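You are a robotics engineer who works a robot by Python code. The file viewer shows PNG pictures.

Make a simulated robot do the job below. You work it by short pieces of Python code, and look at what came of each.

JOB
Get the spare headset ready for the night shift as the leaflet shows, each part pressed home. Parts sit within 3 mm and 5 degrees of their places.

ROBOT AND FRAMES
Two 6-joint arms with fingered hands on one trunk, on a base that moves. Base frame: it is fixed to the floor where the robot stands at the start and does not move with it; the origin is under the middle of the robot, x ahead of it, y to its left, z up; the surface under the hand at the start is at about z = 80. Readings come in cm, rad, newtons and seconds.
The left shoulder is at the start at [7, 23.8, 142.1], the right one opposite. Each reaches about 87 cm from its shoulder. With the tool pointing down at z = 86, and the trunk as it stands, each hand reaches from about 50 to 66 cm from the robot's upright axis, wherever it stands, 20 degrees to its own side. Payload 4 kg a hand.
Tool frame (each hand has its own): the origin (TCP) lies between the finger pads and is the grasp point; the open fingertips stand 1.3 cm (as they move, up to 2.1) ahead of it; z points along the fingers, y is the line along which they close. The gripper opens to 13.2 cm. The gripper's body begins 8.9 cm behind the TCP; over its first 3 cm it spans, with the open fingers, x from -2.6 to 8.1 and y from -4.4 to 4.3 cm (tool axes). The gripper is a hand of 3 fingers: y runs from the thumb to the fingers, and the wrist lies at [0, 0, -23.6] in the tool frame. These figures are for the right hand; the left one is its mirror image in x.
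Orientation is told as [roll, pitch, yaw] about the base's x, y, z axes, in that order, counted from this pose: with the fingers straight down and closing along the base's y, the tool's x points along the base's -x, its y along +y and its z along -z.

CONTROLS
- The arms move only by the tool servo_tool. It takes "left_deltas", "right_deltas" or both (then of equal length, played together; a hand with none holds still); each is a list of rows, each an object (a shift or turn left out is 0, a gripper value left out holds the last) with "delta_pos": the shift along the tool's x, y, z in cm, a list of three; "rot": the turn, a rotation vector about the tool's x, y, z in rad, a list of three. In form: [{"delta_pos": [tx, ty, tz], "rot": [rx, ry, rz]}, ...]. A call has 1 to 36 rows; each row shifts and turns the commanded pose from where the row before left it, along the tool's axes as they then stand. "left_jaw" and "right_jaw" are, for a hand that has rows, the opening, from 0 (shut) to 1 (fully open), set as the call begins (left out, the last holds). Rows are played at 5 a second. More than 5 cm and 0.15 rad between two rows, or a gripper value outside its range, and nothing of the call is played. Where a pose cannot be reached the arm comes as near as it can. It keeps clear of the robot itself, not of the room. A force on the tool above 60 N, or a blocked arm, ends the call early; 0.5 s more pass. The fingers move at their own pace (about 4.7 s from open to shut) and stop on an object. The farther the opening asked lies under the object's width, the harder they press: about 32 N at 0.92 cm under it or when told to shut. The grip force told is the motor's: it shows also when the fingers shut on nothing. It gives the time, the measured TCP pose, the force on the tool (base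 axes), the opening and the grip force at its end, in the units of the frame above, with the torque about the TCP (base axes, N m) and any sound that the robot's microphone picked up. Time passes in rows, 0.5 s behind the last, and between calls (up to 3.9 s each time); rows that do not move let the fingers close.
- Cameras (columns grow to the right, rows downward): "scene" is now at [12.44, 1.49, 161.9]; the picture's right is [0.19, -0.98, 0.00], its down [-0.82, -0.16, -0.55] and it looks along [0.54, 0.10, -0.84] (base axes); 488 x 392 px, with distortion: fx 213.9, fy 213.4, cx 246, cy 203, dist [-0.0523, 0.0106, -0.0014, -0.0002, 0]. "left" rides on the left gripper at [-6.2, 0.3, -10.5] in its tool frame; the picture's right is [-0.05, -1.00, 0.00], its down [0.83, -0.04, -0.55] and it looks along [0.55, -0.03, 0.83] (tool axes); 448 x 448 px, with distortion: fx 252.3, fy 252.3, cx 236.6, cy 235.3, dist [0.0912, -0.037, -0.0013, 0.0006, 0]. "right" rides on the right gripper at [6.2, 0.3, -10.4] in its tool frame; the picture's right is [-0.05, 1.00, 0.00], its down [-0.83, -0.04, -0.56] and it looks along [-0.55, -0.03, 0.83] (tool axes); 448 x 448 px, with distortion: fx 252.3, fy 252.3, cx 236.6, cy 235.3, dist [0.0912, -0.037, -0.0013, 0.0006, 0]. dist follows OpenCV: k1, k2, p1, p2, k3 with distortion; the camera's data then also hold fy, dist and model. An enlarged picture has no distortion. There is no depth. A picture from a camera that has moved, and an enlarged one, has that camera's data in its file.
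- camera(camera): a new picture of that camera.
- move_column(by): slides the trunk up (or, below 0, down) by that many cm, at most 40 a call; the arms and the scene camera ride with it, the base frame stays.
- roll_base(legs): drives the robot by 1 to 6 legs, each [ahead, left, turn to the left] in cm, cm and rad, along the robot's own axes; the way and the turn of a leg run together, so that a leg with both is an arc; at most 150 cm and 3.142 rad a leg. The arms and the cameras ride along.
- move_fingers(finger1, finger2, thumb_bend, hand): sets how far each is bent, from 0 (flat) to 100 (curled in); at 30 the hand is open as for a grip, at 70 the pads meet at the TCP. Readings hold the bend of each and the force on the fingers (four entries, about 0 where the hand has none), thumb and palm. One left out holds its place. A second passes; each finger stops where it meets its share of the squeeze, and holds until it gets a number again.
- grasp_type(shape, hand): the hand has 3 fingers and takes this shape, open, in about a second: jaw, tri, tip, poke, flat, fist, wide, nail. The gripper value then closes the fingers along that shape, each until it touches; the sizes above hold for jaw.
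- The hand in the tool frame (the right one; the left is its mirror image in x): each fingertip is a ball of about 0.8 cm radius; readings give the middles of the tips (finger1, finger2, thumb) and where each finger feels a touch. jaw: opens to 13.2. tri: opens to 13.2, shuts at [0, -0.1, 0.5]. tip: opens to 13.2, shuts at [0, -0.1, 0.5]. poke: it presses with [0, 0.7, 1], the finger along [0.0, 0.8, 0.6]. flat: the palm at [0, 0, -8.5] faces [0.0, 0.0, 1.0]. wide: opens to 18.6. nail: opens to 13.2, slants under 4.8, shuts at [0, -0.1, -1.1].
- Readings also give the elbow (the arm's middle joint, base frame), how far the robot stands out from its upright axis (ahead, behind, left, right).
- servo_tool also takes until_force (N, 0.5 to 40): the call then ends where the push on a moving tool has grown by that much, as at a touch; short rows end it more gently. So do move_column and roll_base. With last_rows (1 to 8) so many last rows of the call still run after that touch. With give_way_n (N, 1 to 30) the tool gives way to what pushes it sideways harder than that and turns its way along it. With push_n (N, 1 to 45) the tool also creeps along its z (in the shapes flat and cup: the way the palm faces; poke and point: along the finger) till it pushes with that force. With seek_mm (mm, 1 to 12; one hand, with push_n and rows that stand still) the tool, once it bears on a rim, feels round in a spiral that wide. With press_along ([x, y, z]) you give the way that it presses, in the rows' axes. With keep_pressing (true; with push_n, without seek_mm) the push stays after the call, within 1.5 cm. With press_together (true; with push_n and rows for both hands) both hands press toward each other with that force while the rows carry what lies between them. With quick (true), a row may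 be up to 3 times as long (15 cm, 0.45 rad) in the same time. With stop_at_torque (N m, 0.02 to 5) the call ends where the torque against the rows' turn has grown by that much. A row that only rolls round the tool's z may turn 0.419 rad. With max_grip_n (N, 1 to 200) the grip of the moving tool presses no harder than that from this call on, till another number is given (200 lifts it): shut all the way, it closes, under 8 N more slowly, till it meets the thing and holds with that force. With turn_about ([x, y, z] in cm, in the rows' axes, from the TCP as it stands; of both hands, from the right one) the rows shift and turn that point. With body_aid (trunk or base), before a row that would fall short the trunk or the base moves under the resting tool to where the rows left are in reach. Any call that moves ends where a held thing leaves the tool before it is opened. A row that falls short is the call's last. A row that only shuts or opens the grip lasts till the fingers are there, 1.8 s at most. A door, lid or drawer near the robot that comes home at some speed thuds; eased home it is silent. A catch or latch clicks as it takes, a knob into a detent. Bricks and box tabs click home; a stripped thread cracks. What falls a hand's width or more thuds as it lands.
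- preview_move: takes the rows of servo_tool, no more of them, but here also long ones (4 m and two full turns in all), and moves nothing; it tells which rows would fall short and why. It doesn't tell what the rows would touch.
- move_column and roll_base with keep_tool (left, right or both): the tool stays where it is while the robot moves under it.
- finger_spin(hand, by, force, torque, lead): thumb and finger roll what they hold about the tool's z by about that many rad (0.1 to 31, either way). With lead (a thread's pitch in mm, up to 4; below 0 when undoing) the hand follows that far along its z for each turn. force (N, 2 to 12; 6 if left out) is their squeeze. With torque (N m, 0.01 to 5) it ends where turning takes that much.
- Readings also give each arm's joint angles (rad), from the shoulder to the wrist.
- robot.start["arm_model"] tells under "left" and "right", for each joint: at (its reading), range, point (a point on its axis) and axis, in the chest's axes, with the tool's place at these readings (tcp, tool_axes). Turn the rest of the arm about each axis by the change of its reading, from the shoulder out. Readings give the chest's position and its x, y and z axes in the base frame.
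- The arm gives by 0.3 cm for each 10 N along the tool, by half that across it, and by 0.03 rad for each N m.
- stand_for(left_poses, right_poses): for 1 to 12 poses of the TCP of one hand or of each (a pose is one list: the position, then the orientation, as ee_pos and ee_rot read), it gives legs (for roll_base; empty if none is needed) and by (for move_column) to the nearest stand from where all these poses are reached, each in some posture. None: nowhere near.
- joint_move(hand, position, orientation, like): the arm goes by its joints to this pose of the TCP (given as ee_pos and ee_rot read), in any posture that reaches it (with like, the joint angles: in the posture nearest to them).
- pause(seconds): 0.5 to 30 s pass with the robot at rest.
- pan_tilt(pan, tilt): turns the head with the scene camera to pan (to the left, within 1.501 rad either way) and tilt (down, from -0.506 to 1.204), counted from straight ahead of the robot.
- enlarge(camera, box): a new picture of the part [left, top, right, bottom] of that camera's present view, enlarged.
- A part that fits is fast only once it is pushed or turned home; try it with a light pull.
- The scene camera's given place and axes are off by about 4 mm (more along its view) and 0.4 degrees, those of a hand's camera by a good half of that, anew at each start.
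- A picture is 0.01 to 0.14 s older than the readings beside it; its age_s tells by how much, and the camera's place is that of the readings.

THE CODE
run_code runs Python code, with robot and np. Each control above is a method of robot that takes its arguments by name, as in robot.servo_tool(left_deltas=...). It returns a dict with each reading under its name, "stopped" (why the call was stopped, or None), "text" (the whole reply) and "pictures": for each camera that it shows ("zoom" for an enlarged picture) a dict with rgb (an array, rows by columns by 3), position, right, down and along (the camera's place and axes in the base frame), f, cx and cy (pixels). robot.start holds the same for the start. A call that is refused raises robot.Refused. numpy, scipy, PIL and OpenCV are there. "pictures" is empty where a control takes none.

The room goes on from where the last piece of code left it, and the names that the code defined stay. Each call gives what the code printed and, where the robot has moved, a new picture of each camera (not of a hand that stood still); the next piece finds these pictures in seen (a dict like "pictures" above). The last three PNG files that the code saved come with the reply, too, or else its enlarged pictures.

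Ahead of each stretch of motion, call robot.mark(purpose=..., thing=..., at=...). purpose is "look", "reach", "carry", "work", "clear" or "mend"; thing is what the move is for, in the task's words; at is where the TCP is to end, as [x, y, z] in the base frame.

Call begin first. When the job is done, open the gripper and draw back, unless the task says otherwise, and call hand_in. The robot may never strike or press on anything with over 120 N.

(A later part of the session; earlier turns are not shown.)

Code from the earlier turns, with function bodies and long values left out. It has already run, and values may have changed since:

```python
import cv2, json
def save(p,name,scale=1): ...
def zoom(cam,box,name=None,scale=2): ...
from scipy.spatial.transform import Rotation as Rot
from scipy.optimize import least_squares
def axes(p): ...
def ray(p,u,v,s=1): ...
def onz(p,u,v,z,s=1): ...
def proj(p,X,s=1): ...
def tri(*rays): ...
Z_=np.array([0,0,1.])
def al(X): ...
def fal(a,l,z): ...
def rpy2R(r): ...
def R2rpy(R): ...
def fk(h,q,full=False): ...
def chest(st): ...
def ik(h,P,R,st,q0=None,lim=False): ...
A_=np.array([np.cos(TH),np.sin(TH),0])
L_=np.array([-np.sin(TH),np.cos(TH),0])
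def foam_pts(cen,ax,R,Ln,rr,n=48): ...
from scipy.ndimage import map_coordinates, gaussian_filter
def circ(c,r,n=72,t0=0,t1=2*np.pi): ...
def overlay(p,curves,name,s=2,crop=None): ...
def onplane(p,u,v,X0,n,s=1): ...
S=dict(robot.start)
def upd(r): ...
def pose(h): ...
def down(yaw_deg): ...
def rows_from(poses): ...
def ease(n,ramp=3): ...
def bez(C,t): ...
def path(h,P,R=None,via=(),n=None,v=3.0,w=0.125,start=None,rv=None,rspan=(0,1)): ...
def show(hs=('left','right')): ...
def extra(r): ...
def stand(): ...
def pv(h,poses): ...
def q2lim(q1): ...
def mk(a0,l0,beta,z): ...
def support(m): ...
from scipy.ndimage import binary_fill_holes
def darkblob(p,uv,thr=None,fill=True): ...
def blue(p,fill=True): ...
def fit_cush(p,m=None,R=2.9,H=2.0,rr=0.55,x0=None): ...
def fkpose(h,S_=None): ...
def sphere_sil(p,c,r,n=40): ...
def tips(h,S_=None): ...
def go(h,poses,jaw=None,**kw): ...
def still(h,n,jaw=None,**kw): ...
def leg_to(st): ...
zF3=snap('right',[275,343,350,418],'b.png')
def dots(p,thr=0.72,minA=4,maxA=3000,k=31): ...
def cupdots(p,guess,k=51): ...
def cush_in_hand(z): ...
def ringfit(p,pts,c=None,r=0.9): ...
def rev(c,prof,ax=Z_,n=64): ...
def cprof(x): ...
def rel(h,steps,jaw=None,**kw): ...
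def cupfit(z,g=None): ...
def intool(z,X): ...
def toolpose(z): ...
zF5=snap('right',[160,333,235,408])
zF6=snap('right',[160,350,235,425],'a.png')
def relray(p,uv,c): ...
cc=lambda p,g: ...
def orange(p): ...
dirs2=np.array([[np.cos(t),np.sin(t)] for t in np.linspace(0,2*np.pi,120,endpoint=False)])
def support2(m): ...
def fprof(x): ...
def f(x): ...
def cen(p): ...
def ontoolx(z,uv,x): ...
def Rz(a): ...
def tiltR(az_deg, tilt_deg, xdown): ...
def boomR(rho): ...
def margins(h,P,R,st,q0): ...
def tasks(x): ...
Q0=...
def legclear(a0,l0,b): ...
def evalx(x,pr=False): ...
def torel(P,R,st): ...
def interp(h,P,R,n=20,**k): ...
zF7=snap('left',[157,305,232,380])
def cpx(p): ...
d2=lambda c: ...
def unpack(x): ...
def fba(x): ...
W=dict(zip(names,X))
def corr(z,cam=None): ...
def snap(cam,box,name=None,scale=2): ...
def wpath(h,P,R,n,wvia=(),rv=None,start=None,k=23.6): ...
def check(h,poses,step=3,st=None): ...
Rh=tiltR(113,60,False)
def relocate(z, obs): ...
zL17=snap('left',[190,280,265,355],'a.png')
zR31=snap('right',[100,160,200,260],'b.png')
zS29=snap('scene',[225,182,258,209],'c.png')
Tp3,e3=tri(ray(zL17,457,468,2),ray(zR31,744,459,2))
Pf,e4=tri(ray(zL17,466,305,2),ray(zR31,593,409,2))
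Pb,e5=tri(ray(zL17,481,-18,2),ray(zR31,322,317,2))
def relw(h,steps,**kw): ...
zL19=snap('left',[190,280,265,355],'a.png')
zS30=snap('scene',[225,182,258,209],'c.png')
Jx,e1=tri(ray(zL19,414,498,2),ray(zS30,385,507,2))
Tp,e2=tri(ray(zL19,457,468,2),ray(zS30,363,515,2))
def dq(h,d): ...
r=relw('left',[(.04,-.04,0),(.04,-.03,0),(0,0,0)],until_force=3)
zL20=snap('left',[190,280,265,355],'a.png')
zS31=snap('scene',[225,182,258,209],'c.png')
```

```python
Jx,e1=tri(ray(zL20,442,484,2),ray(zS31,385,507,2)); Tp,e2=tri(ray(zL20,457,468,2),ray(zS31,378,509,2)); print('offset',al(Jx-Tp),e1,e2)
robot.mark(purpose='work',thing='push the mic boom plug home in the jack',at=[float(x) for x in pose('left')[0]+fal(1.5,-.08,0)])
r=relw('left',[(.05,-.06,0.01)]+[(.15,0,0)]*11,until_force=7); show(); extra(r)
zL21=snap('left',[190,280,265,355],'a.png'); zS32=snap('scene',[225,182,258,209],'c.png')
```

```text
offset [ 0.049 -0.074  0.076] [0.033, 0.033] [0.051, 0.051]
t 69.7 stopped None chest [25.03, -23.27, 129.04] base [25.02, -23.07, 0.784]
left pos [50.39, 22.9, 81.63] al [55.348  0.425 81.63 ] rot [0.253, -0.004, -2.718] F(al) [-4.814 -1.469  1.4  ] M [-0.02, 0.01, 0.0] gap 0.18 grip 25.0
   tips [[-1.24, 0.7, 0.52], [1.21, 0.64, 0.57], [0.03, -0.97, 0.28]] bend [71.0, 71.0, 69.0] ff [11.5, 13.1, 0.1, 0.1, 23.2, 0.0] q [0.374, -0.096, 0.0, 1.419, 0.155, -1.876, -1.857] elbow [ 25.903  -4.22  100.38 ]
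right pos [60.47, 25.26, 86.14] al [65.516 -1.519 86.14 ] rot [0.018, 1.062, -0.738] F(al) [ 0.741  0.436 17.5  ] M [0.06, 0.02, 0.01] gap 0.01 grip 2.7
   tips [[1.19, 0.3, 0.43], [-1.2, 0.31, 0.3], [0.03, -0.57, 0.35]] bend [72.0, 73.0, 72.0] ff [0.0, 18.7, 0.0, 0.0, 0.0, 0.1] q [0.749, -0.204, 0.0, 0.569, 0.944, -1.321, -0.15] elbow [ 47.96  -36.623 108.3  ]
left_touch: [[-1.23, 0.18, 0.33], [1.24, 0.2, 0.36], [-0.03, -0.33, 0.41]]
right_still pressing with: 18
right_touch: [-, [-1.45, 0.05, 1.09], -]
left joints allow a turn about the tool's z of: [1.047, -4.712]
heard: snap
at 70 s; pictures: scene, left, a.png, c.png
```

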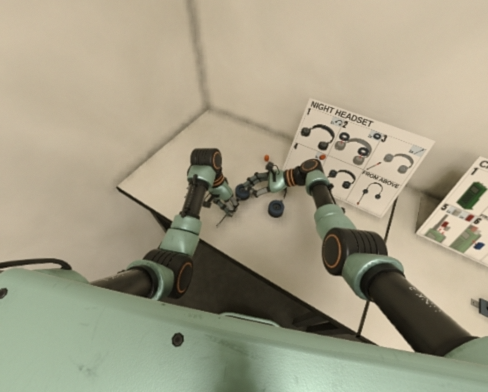

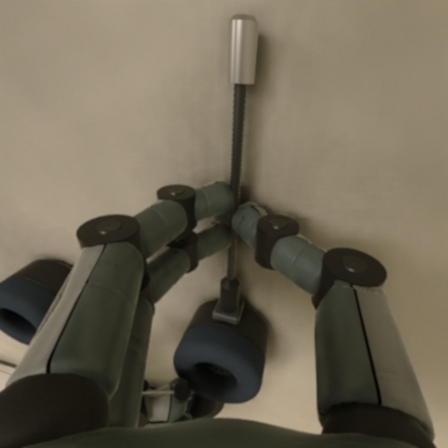

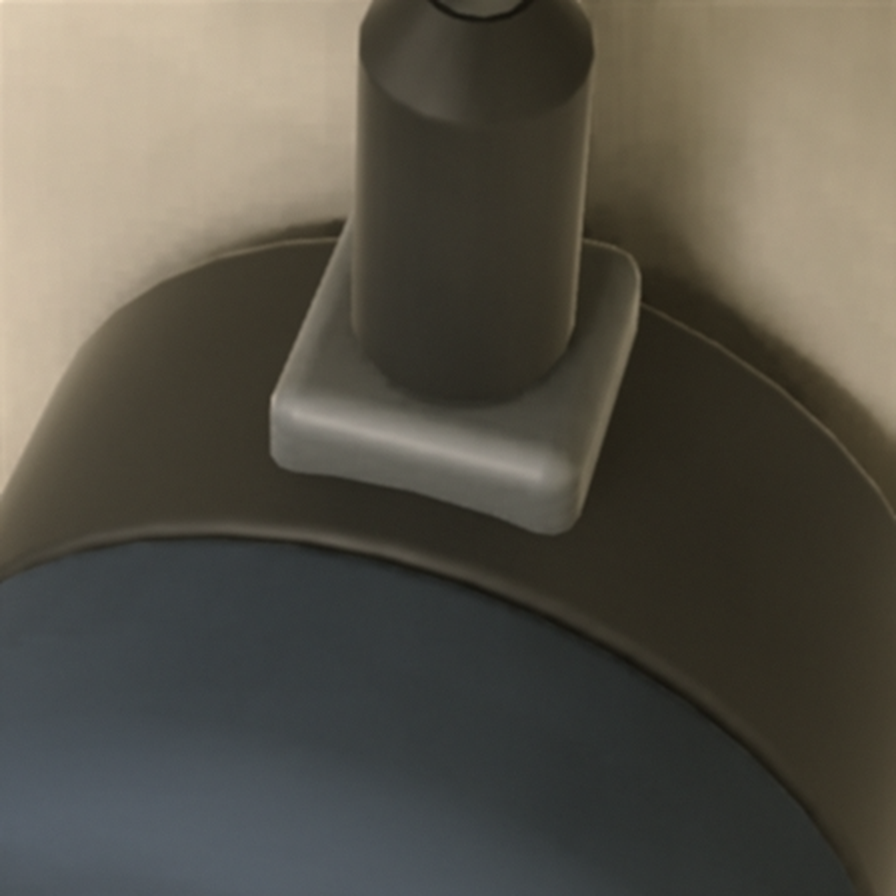

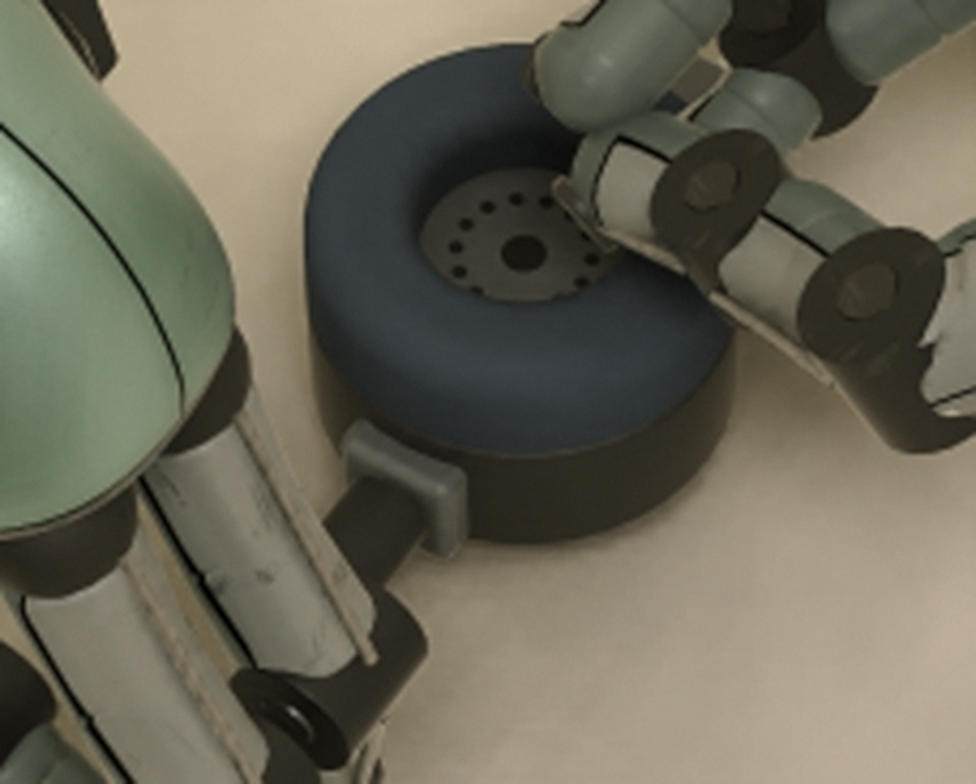

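```python
robot.mark(purpose='work',thing='light pull to check the mic boom',at=[float(x) for x in pose('left')[0]])
r=relw('left',[(-.06,0,0)]*3+[(0,0,0)]*3,until_force=7.5); show(); extra(r); print(al(r.get('left_mean force',[0,0,0])))
zL22=snap('left',[190,280,265,355],'a.png')
```

```text
t 71.0 stopped None chest [25.05, -23.22, 129.04] base [25.03, -23.06, 0.784]
left pos [50.38, 22.87, 81.64] al [55.326  0.401 81.64 ] rot [0.251, 0.001, -2.717] F(al) [-0.944  0.092  0.1  ] M [0.0, 0.01, -0.02] gap 0.19 grip 25.0
   tips [[-1.24, 0.7, 0.52], [1.21, 0.64, 0.57], [0.03, -0.97, 0.28]] bend [71.0, 71.0, 69.0] ff [11.2, 12.6, 0.1, 0.0, 23.6, 0.0] q [0.37, -0.096, 0.0, 1.426, 0.154, -1.876, -1.857] elbow [ 25.71   -4.408 100.22 ]
right pos [60.48, 25.26, 86.14] al [65.525 -1.523 86.14 ] rot [0.018, 1.062, -0.738] F(al) [-0.395  1.818 17.9  ] M [0.02, 0.02, -0.03] gap 0.01 grip 3.1
   tips [[1.19, 0.3, 0.43], [-1.2, 0.31, 0.3], [0.03, -0.57, 0.35]] bend [72.0, 73.0, 72.0] ff [0.2, 19.5, 0.2, 0.0, 0.1, 0.0] q [0.747, -0.204, 0.0, 0.572, 0.944, -1.323, -0.148] elbow [ 47.96  -36.623 108.3  ]
left_mean force: [-1.11, -0.42, 0.2]
left_touch: [[-1.19, 0.29, 0.39], [1.28, 0.22, 0.37], [0.11, -0.26, 0.34]]
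right_mean force: [-0.09, 0.71, 17.33]
right_still pressing with: 18
right_touch: [-, [-1.47, 0.06, 1.1], -]
left joints allow a turn about the tool's z of: [1.047, -4.712]
[-1.185  0.068  0.2  ]
at 71 s; pictures: scene, a.png
```

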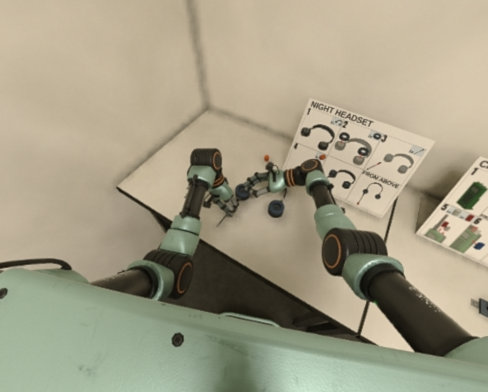

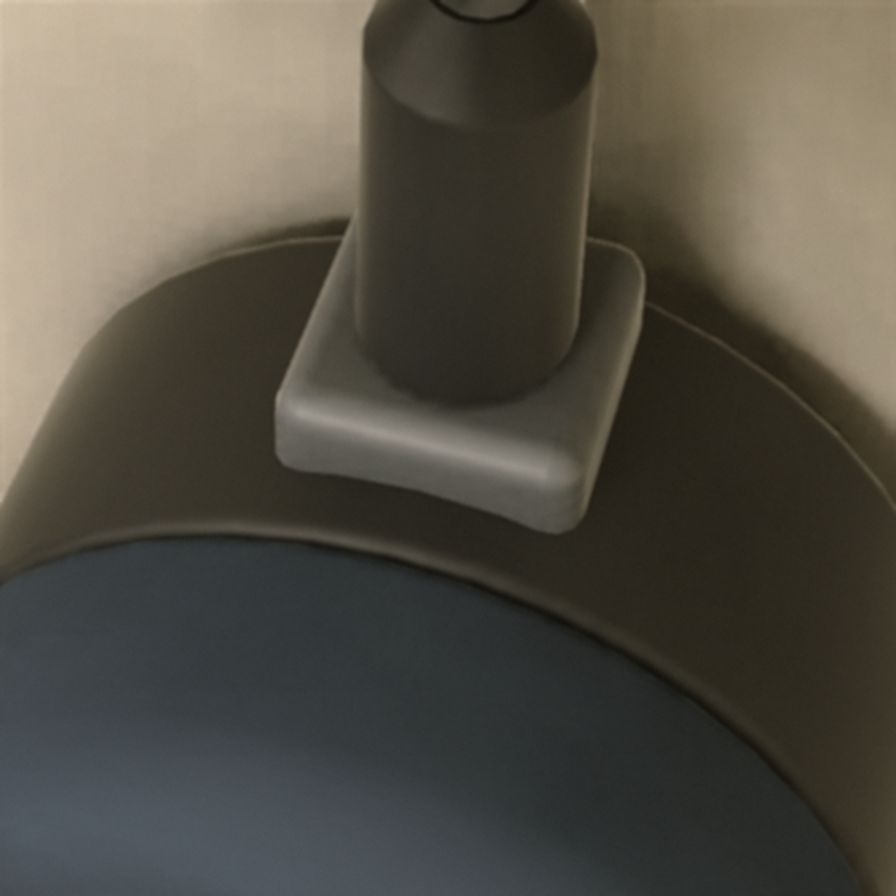

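```python
r=relw('left',[(-.06,0,0)]*3+[(0,0,0)]*3,until_force=4.5); print(r['stopped'],al(S['left_ee_pos']),al(r.get('left_mean force',S['left_wrist_force'])),r.get('heard'))
zL23=snap('left',[190,280,265,355],'a.png')
r=relw('left',[(.06,0,0),(.05,0,0)]); show(); extra(r)
zL24=snap('left',[200,10,280,100]); zL25=snap('left',[190,280,265,355],'b.png'); zS33=snap('scene',[203,205,236,232],'c.png')
```

```text
None [55.286  0.409 81.65 ] [ 2.657 -0.646 -0.11 ] None
t 72.9 stopped None chest [25.03, -23.26, 129.08] base [25.03, -23.06, 0.784]
left pos [50.44, 22.82, 81.66] al [55.361  0.331 81.66 ] rot [0.249, 0.002, -2.717] F(al) [1.96  1.207 0.1  ] M [0.01, -0.05, -0.03] gap 0.19 grip 25.4
   tips [[-1.24, 0.7, 0.52], [1.21, 0.64, 0.57], [0.03, -0.97, 0.28]] bend [71.0, 71.0, 69.0] ff [11.1, 12.5, 0.1, 0.1, 24.0, 0.0] q [0.367, -0.096, 0.0, 1.433, 0.154, -1.876, -1.857] elbow [ 25.535  -4.407 100.35 ]
right pos [60.48, 25.27, 86.14] al [65.529 -1.514 86.14 ] rot [0.018, 1.062, -0.738] F(al) [-0.436  0.741 18.6  ] M [0.05, 0.03, 0.04] gap 0.01 grip 2.5
   tips [[1.19, 0.3, 0.43], [-1.26, 0.16, 0.29], [0.03, -0.57, 0.35]] bend [72.0, 73.0, 72.0] ff [0.0, 20.1, 0.0, 0.0, 0.1, 0.1] q [0.745, -0.204, 0.0, 0.576, 0.944, -1.325, -0.147] elbow [ 48.07  -36.377 107.95 ]
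left_touch: [[-1.19, 0.19, 0.42], [1.22, 0.24, 0.41], [-0.02, -0.34, 0.41]]
right_still pressing with: 18
right_touch: [-, [-1.54, 0.0, 1.1], -]
left joints allow a turn about the tool's z of: [1.047, -4.712]
at 73 s; pictures: scene, a.png, b.png, c.png
```

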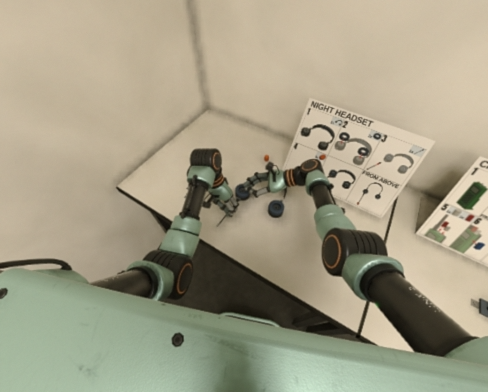

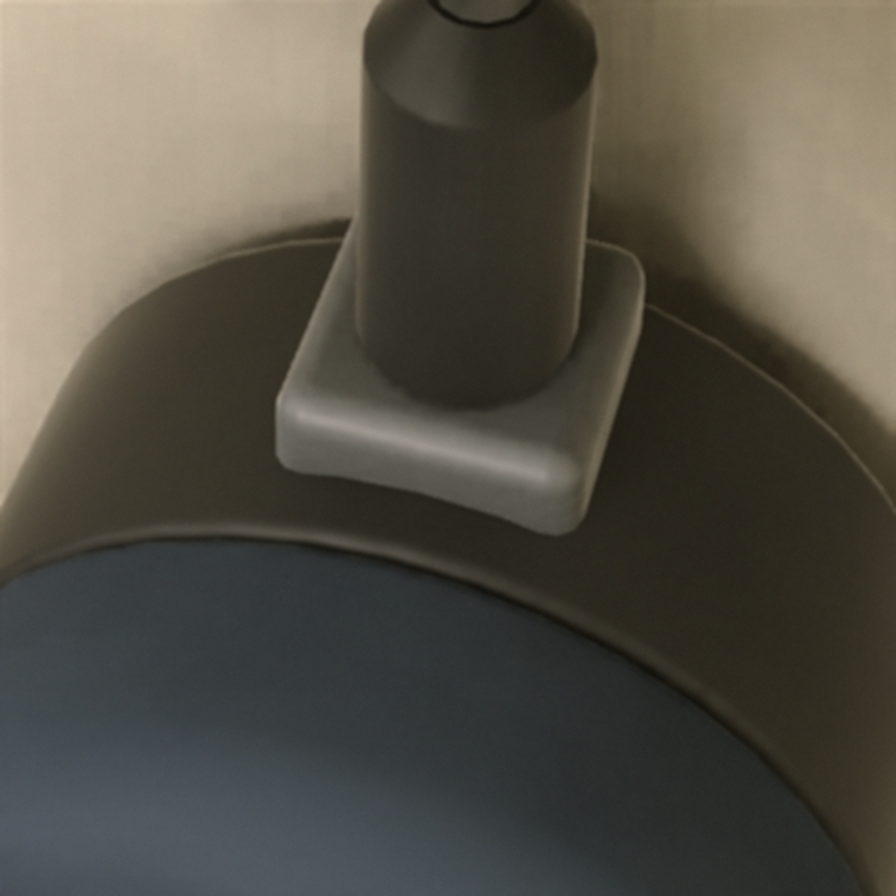

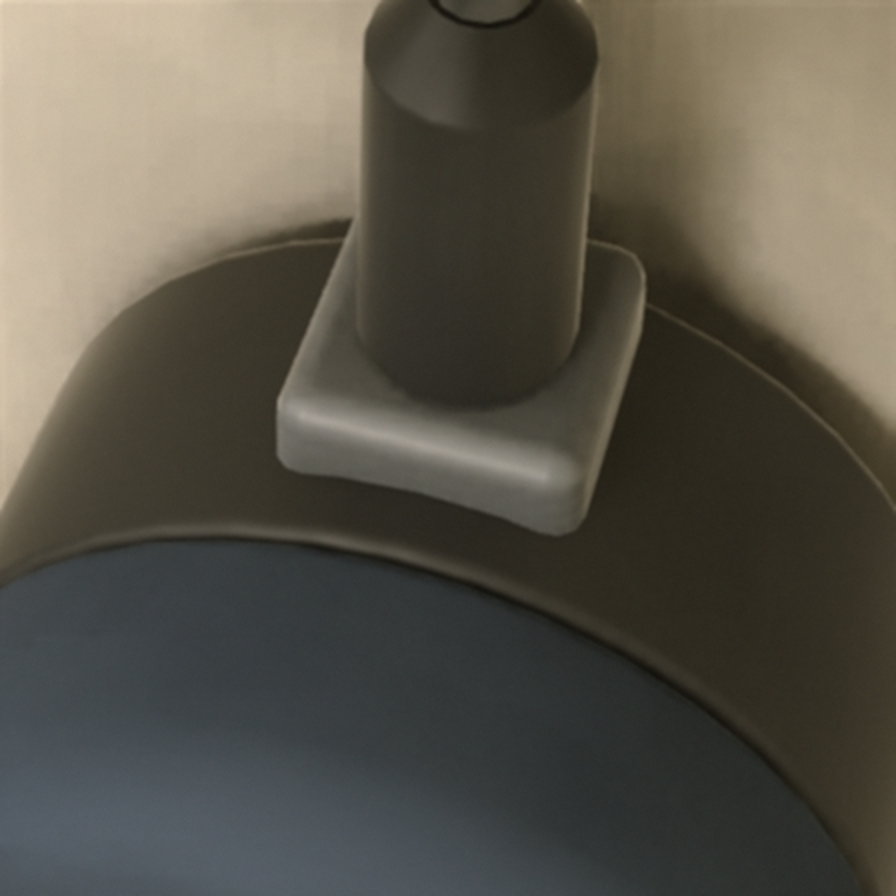

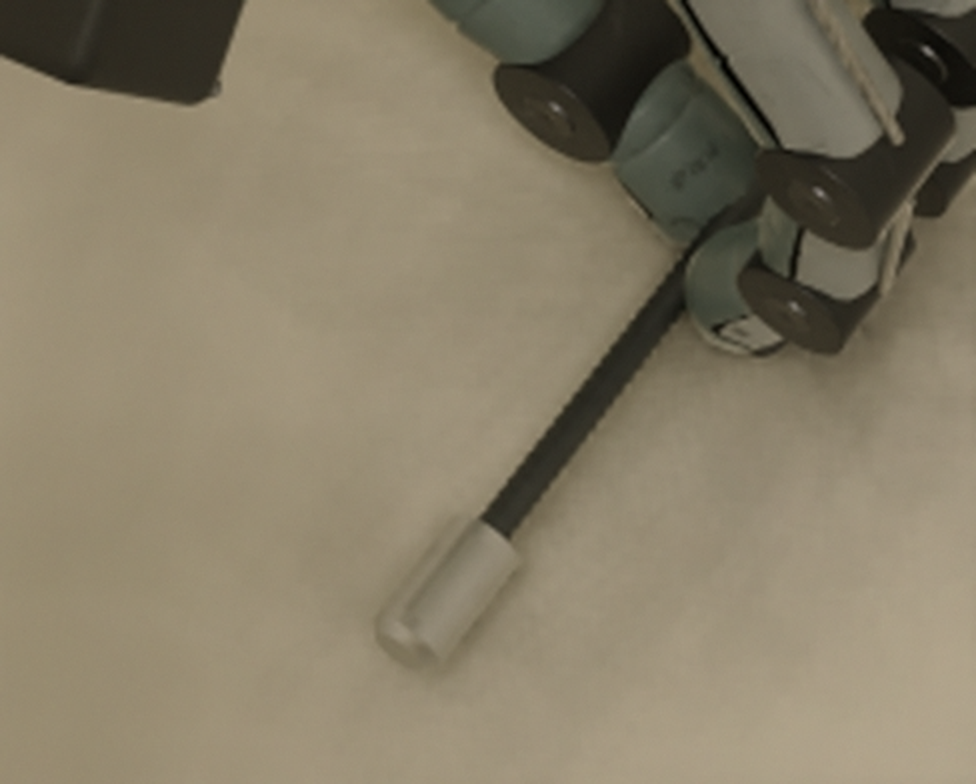

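```python
ZT=79.87; PHI=43
foamB=np.array([W['foam'][0],W['foam'][1],ZT])
def foam_grasp(az,phi=PHI,fwd=0.75,hN=1.02):
    R=tiltR(az,phi,False); d=np.cos(np.radians(az))*A_+np.sin(np.radians(az))*L_
    upN=(R@np.array([-1.2,0,.52]))[2]
    return foamB-fwd*d+[0,0,hN-upN]+R[:,1]*0.05,R
st0=stand()
for az in (-8,-14,-20,-26):
    for zt in (118,116,114):
        P,R=foam_grasp(az); o=[]
        for back in (0,3.5):
            q,m,pts=margins('left',P-back*R[:,2],R,(*st0[:3],zt),Q0['foam']); o.append((round(m['add'],2),round(m['elb'],2)))
        print(az,zt,q.round(2),o,'cam corner',al(P+R@[-8.1,0,-8.9]).round(1),'wrist',al(P-23.6*R[:,2]).round(1),'elbow',al(pts[3]).round(0))
p,R=pose('right')
for d in [(0,-7,3),(1,-8,3),(2,-8,3)]:
    for zt in (129,122,116):
        q,m,pts=margins('right',p+fal(*d),Rh,(*st0[:3],zt),S['right_joint angles']); k=min(m,key=m.get); print(d,zt,q.round(2),k,round(m[k],2),al(pts[3]).round(0),al(pts[5]).round(0))
Mc,e=tri(ray(zL24,490,50,2),ray(zS33,402,646,2)); print(al(Mc),e)
save(zL24,'a.png',2)
```

```text
-8 118 [ 0.84 -0.19  0.    0.89  0.18 -1.05 -2.02] [(np.float64(0.35), np.float64(0.09)), (np.float64(0.27), np.float64(0.33))] cam corner [74.1  3.4 83.1] wrist [70.1  3.9 99.3] elbow [37. -3. 99.]
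-8 116 [ 0.85 -0.19  0.    0.93  0.17 -1.11 -2.  ] [(np.float64(0.33), np.float64(0.15)), (np.float64(0.27), np.float64(0.36))] cam corner [74.1  3.4 83.1] wrist [70.1  3.9 99.3] elbow [37. -3. 98.]
-8 114 [ 0.87 -0.19  0.    0.97  0.17 -1.16 -1.99] [(np.float64(0.32), np.float64(0.19)), (np.float64(0.26), np.float64(0.39))] cam corner [74.1  3.4 83.1] wrist [70.1  3.9 99.3] elbow [37. -3. 96.]
-14 118 [ 0.89 -0.15  0.    0.82  0.3  -1.06 -2.16] [(np.float64(0.46), np.float64(-0.01)), (np.float64(0.4), np.float64(0.28))] cam corner [74.4  4.7 83.1] wrist [70.4  5.7 99.3] elbow [ 37.  -2. 100.]
-14 116 [ 0.9  -0.15  0.    0.87  0.29 -1.12 -2.14] [(np.float64(0.44), np.float64(0.08)), (np.float64(0.4), np.float64(0.31))] cam corner [74.4  4.7 83.1] wrist [70.4  5.7 99.3] elbow [38. -2. 99.]
-14 114 [ 0.91 -0.15  0.    0.91  0.28 -1.17 -2.12] [(np.float64(0.43), np.float64(0.13)), (np.float64(0.4), np.float64(0.34))] cam corner [74.4  4.7 83.1] wrist [70.4  5.7 99.3] elbow [38. -2. 97.]
-20 118 [ 0.95 -0.12  0.    0.71  0.41 -1.07 -2.31] [(np.float64(0.57), np.float64(-0.25)), (np.float64(0.54), np.float64(0.2))] cam corner [74.8  5.9 83.1] wrist [70.9  7.3 99.3] elbow [ 38.  -0. 102.]
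-20 116 [ 0.95 -0.12  0.    0.76  0.4  -1.12 -2.28] [(np.float64(0.56), np.float64(-0.09)), (np.float64(0.53), np.float64(0.24))] cam corner [74.8  5.9 83.1] wrist [70.9  7.3 99.3] elbow [ 38.  -1. 100.]
-20 114 [ 0.96 -0.12  0.    0.81  0.39 -1.17 -2.25] [(np.float64(0.54), np.float64(0.03)), (np.float64(0.53), np.float64(0.27))] cam corner [74.8  5.9 83.1] wrist [70.9  7.3 99.3] elbow [38. -1. 98.]
-26 118 [ 1.04 -0.09  0.    0.53  0.52 -1.05 -2.47] [(np.float64(0.62), np.float64(-0.42)), (np.float64(0.67), np.float64(0.08))] cam corner [75.3  7.2 83.1] wrist [71.6  9.  99.3] elbow [ 39.   1. 105.]
-26 116 [ 1.04 -0.09  0.    0.61  0.5  -1.12 -2.43] [(np.float64(0.63), np.float64(-0.33)), (np.float64(0.66), np.float64(0.13))] cam corner [75.3  7.2 83.1] wrist [71.6  9.  99.3] elbow [ 39.   1. 102.]
-26 114 [ 1.04 -0.09  0.    0.67  0.49 -1.17 -2.4 ] [(np.float64(0.64), np.float64(-0.24)), (np.float64(0.65), np.float64(0.17))] cam corner [75.3  7.2 83.1] wrist [71.6  9.  99.3] elbow [ 39.   1. 101.]
(0, -7, 3) 129 [ 0.56 -0.12  0.    1.02  0.95 -1.55  0.02] add 0.27 [ 45. -41. 104.] [ 74. -27. 101.]
(0, -7, 3) 122 [ 0.56 -0.13  0.    1.23  0.94 -1.67  0.2 ] add 0.23 [ 45. -40.  97.] [ 74. -27. 101.]
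(0, -7, 3) 116 [ 0.61 -0.14  0.    1.35  0.95 -1.76  0.34] add 0.24 [ 46. -40.  92.] [ 74. -27. 101.]
(1, -8, 3) 129 [ 0.58 -0.09  0.    0.99  0.97 -1.55  0.01] add 0.37 [ 46. -41. 104.] [ 75. -28. 101.]
(1, -8, 3) 122 [ 0.58 -0.1   0.    1.2   0.97 -1.67  0.19] j6 0.33 [ 46. -41.  97.] [ 75. -28. 101.]
(1, -8, 3) 116 [ 0.62 -0.11  0.    1.32  0.98 -1.76  0.33] j6 0.25 [ 47. -40.  92.] [ 75. -28. 101.]
(2, -8, 3) 129 [ 0.62 -0.08  0.    0.92  0.98 -1.54 -0.01] elb 0.35 [ 47. -41. 105.] [ 76. -28. 101.]
(2, -8, 3) 122 [ 0.61 -0.09  0.    1.15  0.98 -1.66  0.17] j6 0.34 [ 47. -41.  98.] [ 76. -28. 101.]
(2, -8, 3) 116 [ 0.65 -0.1   0.    1.27  0.99 -1.75  0.32] j6 0.26 [ 47. -41.  93.] [ 76. -28. 101.]
[47.898  0.256 81.212] [0.037, 0.037]
at 73 s; pictures: a.png
```

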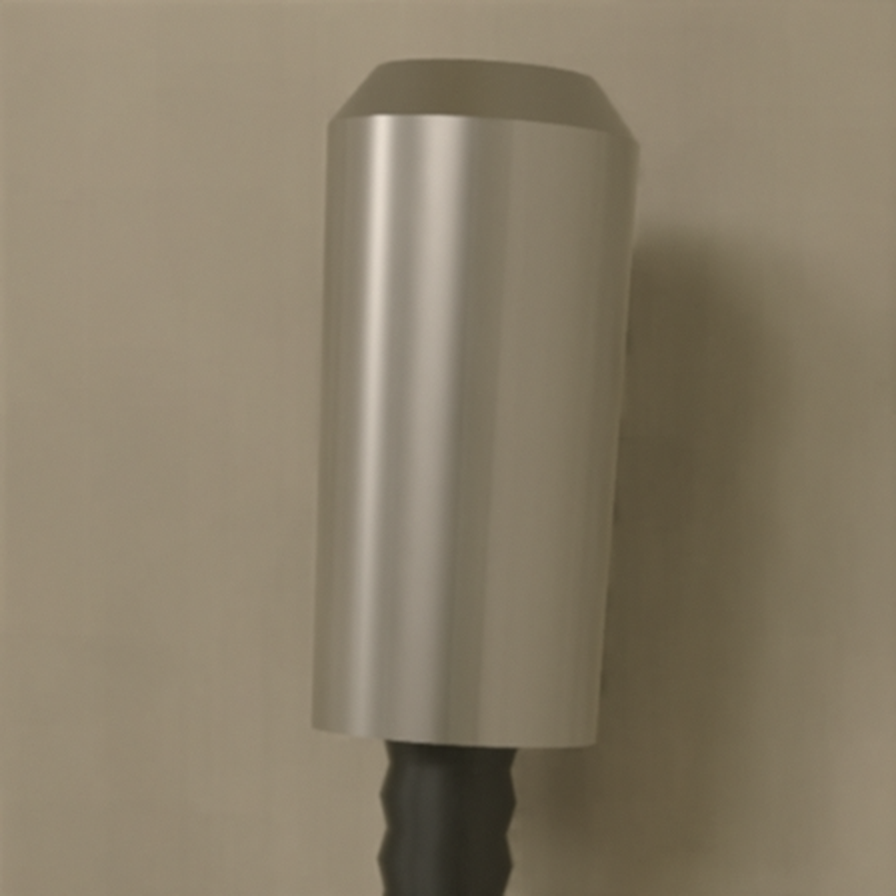

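```python
AZ=-8; Pf_,Rf=foam_grasp(AZ); DZ=12.5
Ppf=Pf_-3.8*Rf[:,2]+[0,0,DZ]
p,R=pose('left')
pl=[(p,R)]*2+path('left',Ppf,Rf,via=[p-9*R[:,2],p+fal(10,2,14)],n=15,rspan=(0.04,0.9))
p,R=pose('right'); pr=[(p,R)]*4+path('right',p+fal(0.5,-5.5,3.2),R,via=[p+[0,0,3]],n=7); pr=pr+[pr[-1]]*(len(pl)-len(pr))
check('left',pl,2)
r=robot.preview_move(left_deltas=rows_from(pl),right_deltas=rows_from(pr)); print(r['text'].split('\n')[0])
if r['text'].startswith('every'):
    robot.mark(purpose='reach',thing='orange mic foam',at=[float(x) for x in Pf_])
    r=upd(robot.servo_tool(left_deltas=rows_from(pl),right_deltas=rows_from(pr),left_jaw=0.31)); show(); extra(r)
    zS34=snap('scene',[200,170,295,240],'c.png')
```

```text
left 0 [55.4  0.3 81.7] [ 0.38 -0.09  0.    1.41  0.16 -1.87 -1.86] j6 0.14 elb [ 26.  -5. 101.]
left 2 [55.4  0.3 81.7] [ 0.38 -0.09  0.    1.41  0.16 -1.87 -1.86] j6 0.14 elb [ 26.  -5. 101.]
left 4 [55.6  0.9 83.9] [ 0.38 -0.09  0.    1.47  0.17 -1.91 -1.85] j6 0.09 elb [ 26.  -4. 101.]
left 6 [58.   1.7 88.6] [ 0.41 -0.09  0.    1.59  0.19 -1.92 -1.86] j6 0.09 elb [ 26.  -4. 101.]
left 8 [62.6  2.1 92.1] [ 0.47 -0.11  0.    1.58  0.18 -1.83 -1.89] j6 0.18 elb [ 28.  -4. 102.]
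left 10 [67.9  2.2 94.4] [ 0.54 -0.14  0.    1.51  0.16 -1.68 -1.92] add 0.19 elb [ 30.  -4. 104.]
left 12 [73.4  2.2 95.9] [ 0.61 -0.16  0.    1.39  0.15 -1.48 -1.96] add 0.17 elb [ 32.  -4. 105.]
left 14 [79.1  2.1 96.9] [ 0.69 -0.18  0.    1.21  0.16 -1.24 -2.01] add 0.19 elb [ 34.  -4. 107.]
left 16 [83.   2.1 97.3] [ 0.82 -0.19  0.    0.98  0.17 -1.12 -2.01] add 0.25 elb [ 37.  -3. 110.]
left 17 [83.4  2.  97.4] [ 0.84 -0.19  0.    0.94  0.17 -1.1  -2.01] add 0.26 elb [ 37.  -3. 111.]
every row is in reach
t 79.2 stopped None chest [25.44, -23.01, 128.95] base [25.02, -23.06, 0.784]
left pos [75.15, 35.84, 97.16] al [83.23   2.175 97.16 ] rot [0.001, 0.744, -2.858] F(al) [-0.558  0.467  0.   ] M [-0.04, -0.01, 0.04] gap 4.12 grip 0.1
   tips [[-1.2, 2.75, 0.6], [1.12, 2.77, 0.44], [0.03, -2.94, 0.39]] bend [58.0, 58.0, 57.0] ff [0.0, 0.1, 0.0, 0.0, 0.1, 0.0] q [0.813, -0.192, 0.0, 1.007, 0.162, -1.138, -2.002] elbow [ 36.59   -3.254 109.77 ]
right pos [63.04, 20.27, 88.44] al [65.834 -7.123 88.44 ] rot [0.001, 1.053, -0.754] F(al) [-0.569 -0.294  0.   ] M [-0.03, 0.0, -0.02] gap 0.01 grip 3.2
   tips [[1.21, 0.37, 0.41], [-1.21, 0.4, 0.51], [-0.07, -0.49, 0.31]] bend [72.0, 72.0, 70.0] ff [0.1, 0.0, 0.0, 0.0, 0.1, 0.1] q [0.567, -0.133, 0.0, 0.984, 0.939, -1.522, 0.007] elbow [ 45.08 -40.07 103.74]
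left joints allow a turn about the tool's z of: [0.873, -4.887]
right joints allow a turn about the tool's z of: [2.967, -2.967]
at 79 s; pictures: scene, right, left, c.png
```

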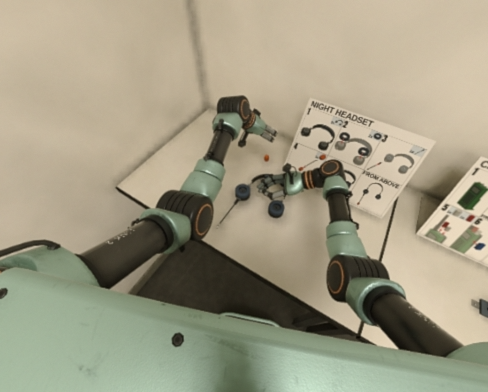

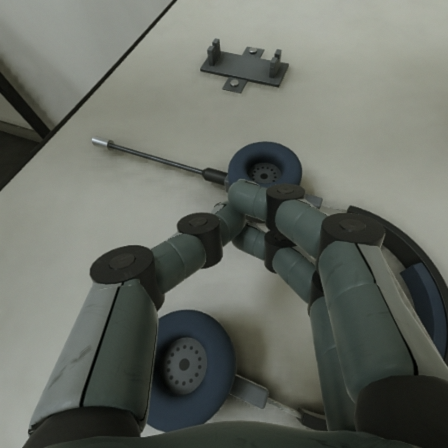

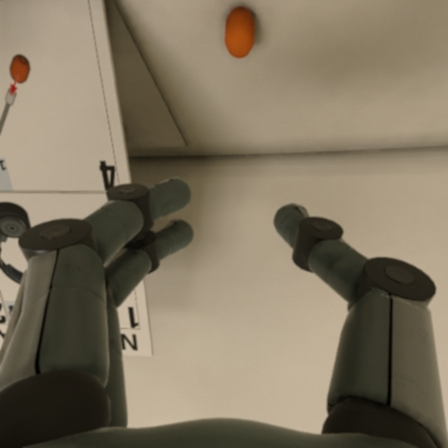

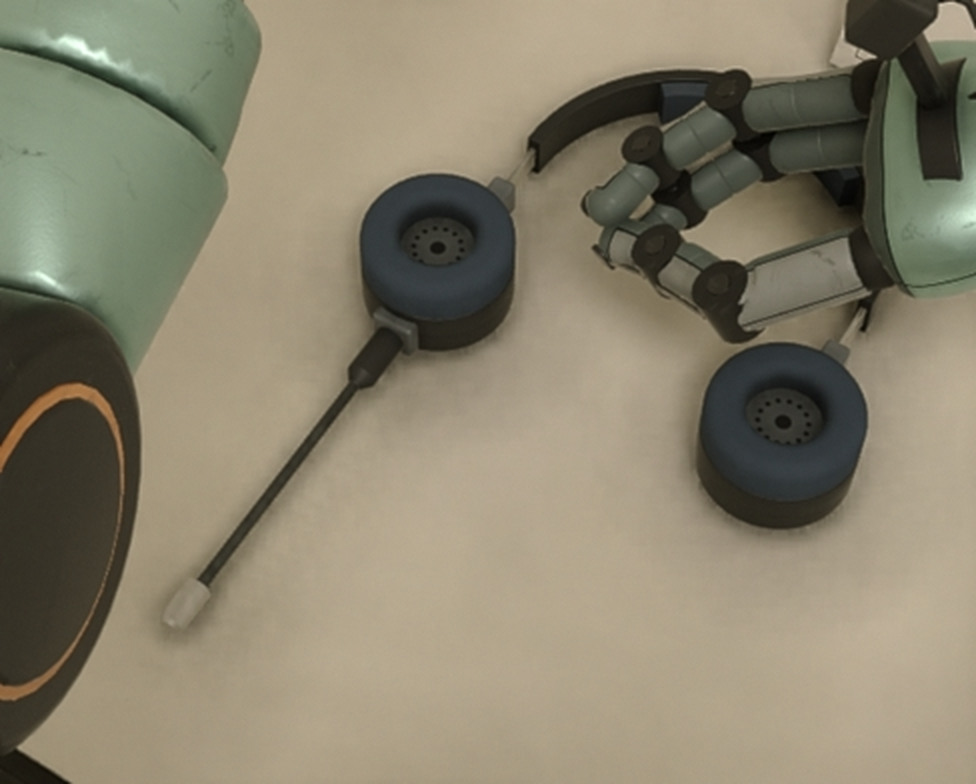

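```python
zF9=snap('left',[203,0,278,75],'a.png'); zR33=snap('right',[75,110,235,220],'b.png'); zS35=snap('scene',[203,205,236,232]); zF10=snap('scene',[256,149,278,167]); zR34=snap('right',[65,105,140,180]); zR35=snap('right',[190,30,300,110]); zR36=snap('right',[225,135,305,215])
robot.mark(purpose='reach',thing='orange mic foam',at=[float(x) for x in Pf_])
r=upd(robot.move_column(by=-12.3,keep_tool='right')); show(); extra(r)
zF11=snap('left',[170,120,310,260],'c.png'); zF12=snap('left',[198,135,283,220])
```

```text
t 81.7 stopped None chest [25.25, -23.03, 116.74] base [25.03, -23.06, 0.784]
left pos [75.02, 35.78, 84.77] al [83.087  2.173 84.77 ] rot [0.002, 0.744, -2.858] F(al) [0.355 0.061 0.1  ] M [0.01, 0.03, 0.0] gap 4.12 grip 0.1
   tips [[-1.2, 2.75, 0.6], [1.12, 2.77, 0.44], [0.03, -2.94, 0.39]] bend [58.0, 58.0, 57.0] ff [0.0, 0.0, 0.1, 0.0, 0.0, 0.0] q [0.817, -0.192, 0.0, 1.004, 0.162, -1.136, -2.002] elbow [36.498 -3.509 97.5  ]
right pos [63.14, 20.21, 88.55] al [65.901 -7.219 88.55 ] rot [0.003, 1.05, -0.751] F(al) [-0.193  0.305  0.3  ] M [0.01, 0.0, 0.01] gap 0.01 grip 3.0
   tips [[1.21, 0.37, 0.41], [-1.21, 0.4, 0.51], [-0.05, -0.4, 0.32]] bend [72.0, 72.0, 70.0] ff [0.1, 0.0, 0.0, 0.0, 0.1, 0.0] q [0.604, -0.161, 0.0, 1.319, 0.932, -1.73, 0.314] elbow [ 45.602 -39.339  92.37 ]
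at 82 s; pictures: scene, left, a.png, b.png, c.png
```

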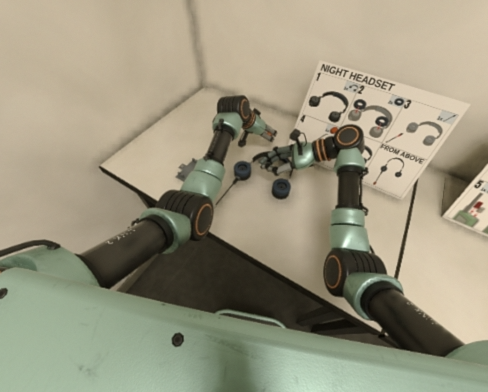

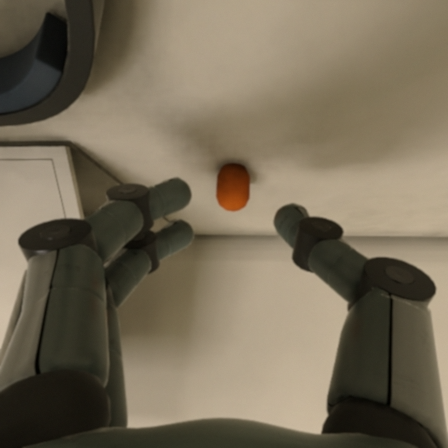

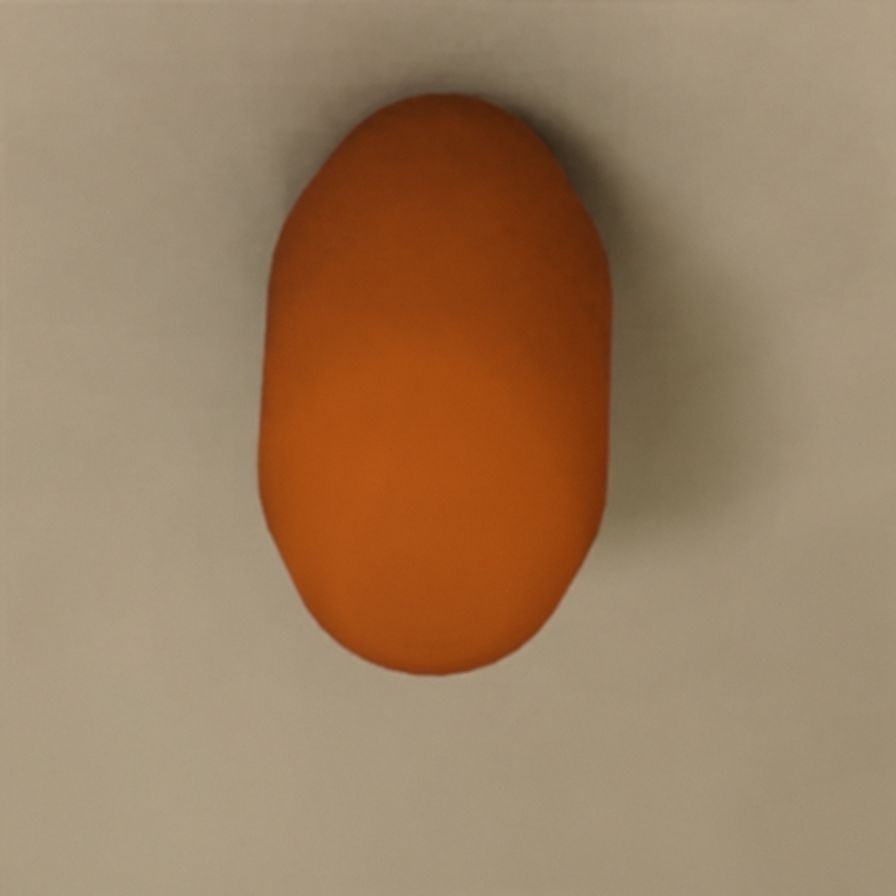

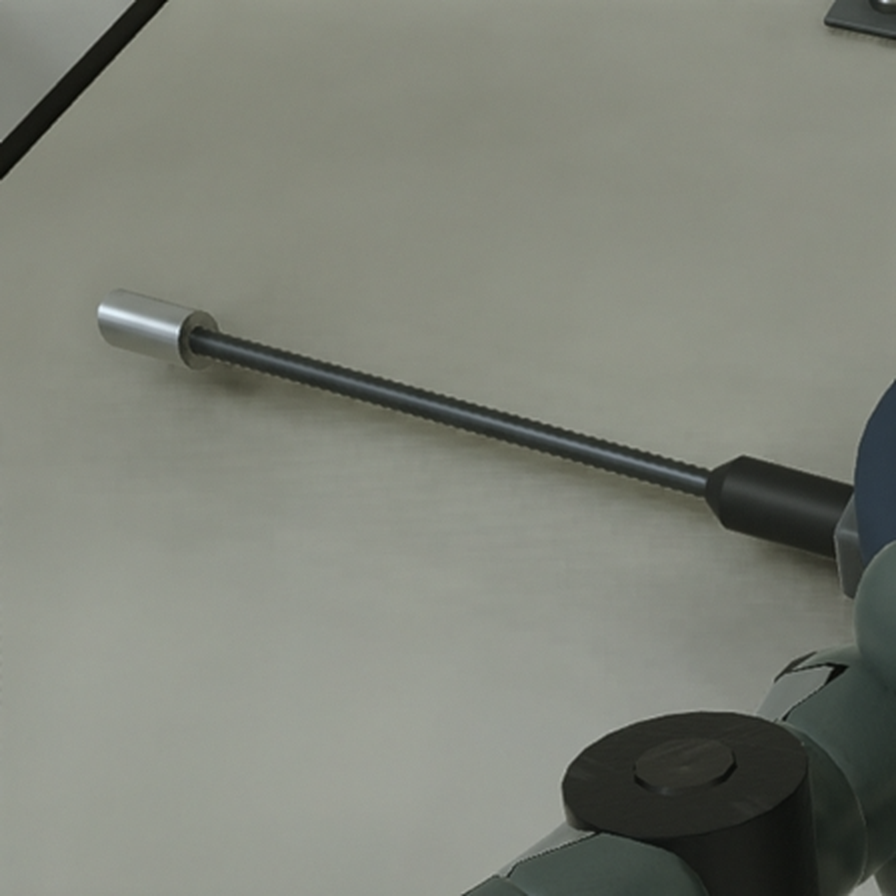

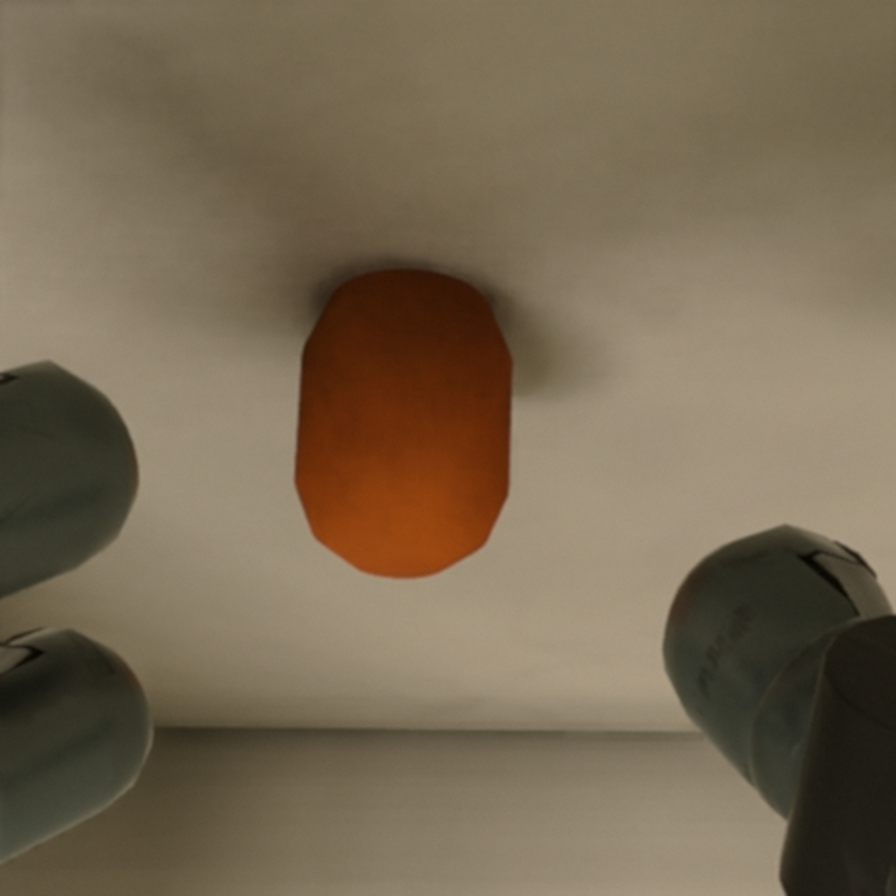

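```python
def orange(p):
    a=gaussian_filter(p['rgb'].astype(float),(.6,.6,0)); m=((a[...,0]>1.6*a[...,1])&(a[...,0]>2.6*a[...,2])&(a[...,0]>22)).astype(np.uint8)
    m=cv2.morphologyEx(m,cv2.MORPH_OPEN,np.ones((3,3),np.uint8))
    n,lab,st,_=cv2.connectedComponentsWithStats(m); return binary_fill_holes(lab==(1+st[1:,4].argmax()))
V=[zF9,zF12,corr(zF7),corr(zF6),corr(zF3),corr(zF5)]; SU=[support2(orange(p)) for p in V]
def f(x):
    d=x[11:].reshape(-1,3); return np.concatenate([((proj(p,rev(x[8:11]+d[i],fprof(x)))@dirs2.T).max(0)-SU[i])/2 for i,p in enumerate(V)]+[d.ravel()/.08])
s=least_squares(f,np.r_[.86,1.1,.6,2.,.9,2.5,.5,2.8,foamB,np.zeros(18)]); print(s.x[:8],al(s.x[8:11]),np.sqrt(np.mean(s.fun**2))); print(s.x[11:].reshape(-1,3)); FP=fprof(s.x)
fb=s.x[8:11]+s.x[14:17]; fT=intool(zF12,fb); fTgoal=Rf.T@(foamB-Pf_); print(fT,fTgoal)
p,R=pose('left'); tgt=p+R@fT-Rf@fTgoal; print(al(tgt),al(Pf_),Rot.from_matrix(R.T@Rf).as_rotvec())
overlay(zF12,[rev(fb,FP)],'a.png')
```

```text
[0.855 1.087 0.575 1.986 0.894 2.478 0.5   2.777] [86.94   1.668 79.904] 0.24682059258863076
[[ 0.022 -0.054  0.26 ]
 [ 0.155  0.129  0.107]
 [-0.031 -0.114 -0.086]
 [-0.069  0.07  -0.081]
 [-0.072  0.078 -0.096]
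 [-0.004 -0.109 -0.105]]
[-0.581 -0.03   6.109] [-0.965 -0.05   2.134]
[86.016  1.745 82.101] [85.996  1.686 82.089] [-0.001  0.006  0.003]
at 82 s; pictures: a.png
```

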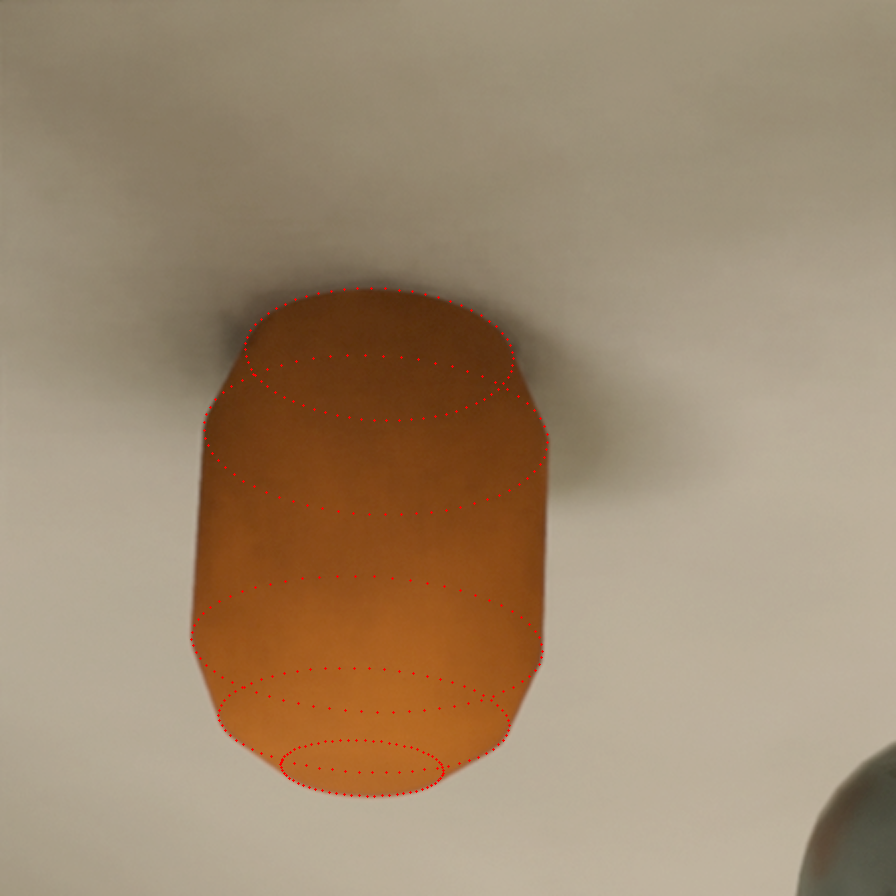

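```python
FP=[(0.865,0),(1.1,0.58),(1.1,2.0),(0.9,2.5),(0.5,2.8)]
def fit_foam(z,x0,ax=Z_):
    su=support2(orange(z)); s=least_squares(lambda x:(proj(z,rev(x,FP,ax))@dirs2.T).max(0)-su,x0,loss='soft_l1'); return s.x,np.sqrt(np.mean(s.fun**2))
pl=path('left',tgt+[0,0,0.05],Rf,n=6); t=pv('left',pl); print(t)
if t is None:
    r=go('left',pl,until_force=3); show(['left']); extra(r)
    zF13=snap('left',[165,145,305,285],'a.png'); X,e=fit_foam(zF13,foamB); fT=intool(zF13,X); print(al(X),e,fT,fTgoal,al(pose('left')[1]@(fT-fTgoal)))
    zS36=snap('scene',[243,115,293,155],'b.png')
```

```text
None
t 86.3 stopped None chest [25.25, -23.02, 116.74] base [25.02, -23.06, 0.784]
left pos [78.0, 36.62, 82.15] al [86.151  1.729 82.15 ] rot [-0.007, 0.753, -2.864] F(al) [0.619 0.162 0.1  ] M [-0.01, -0.03, 0.01] gap 4.12 grip 0.0
   tips [[-1.2, 2.75, 0.6], [1.12, 2.77, 0.44], [0.03, -2.94, 0.39]] bend [58.0, 58.0, 57.0] ff [0.0, 0.0, 0.2, 0.1, 0.0, 0.0] q [0.944, -0.195, 0.0, 0.682, 0.183, -0.934, -2.019] elbow [ 38.912  -2.832 100.85 ]
left joints allow a turn about the tool's z of: [0.873, -5.061]
[86.927  1.551 79.919] 0.459563107417257 [-0.999 -0.03   2.34 ] [-0.965 -0.05   2.134] [ 0.112 -0.035 -0.174]
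at 87 s; pictures: scene, left, a.png, b.png
```

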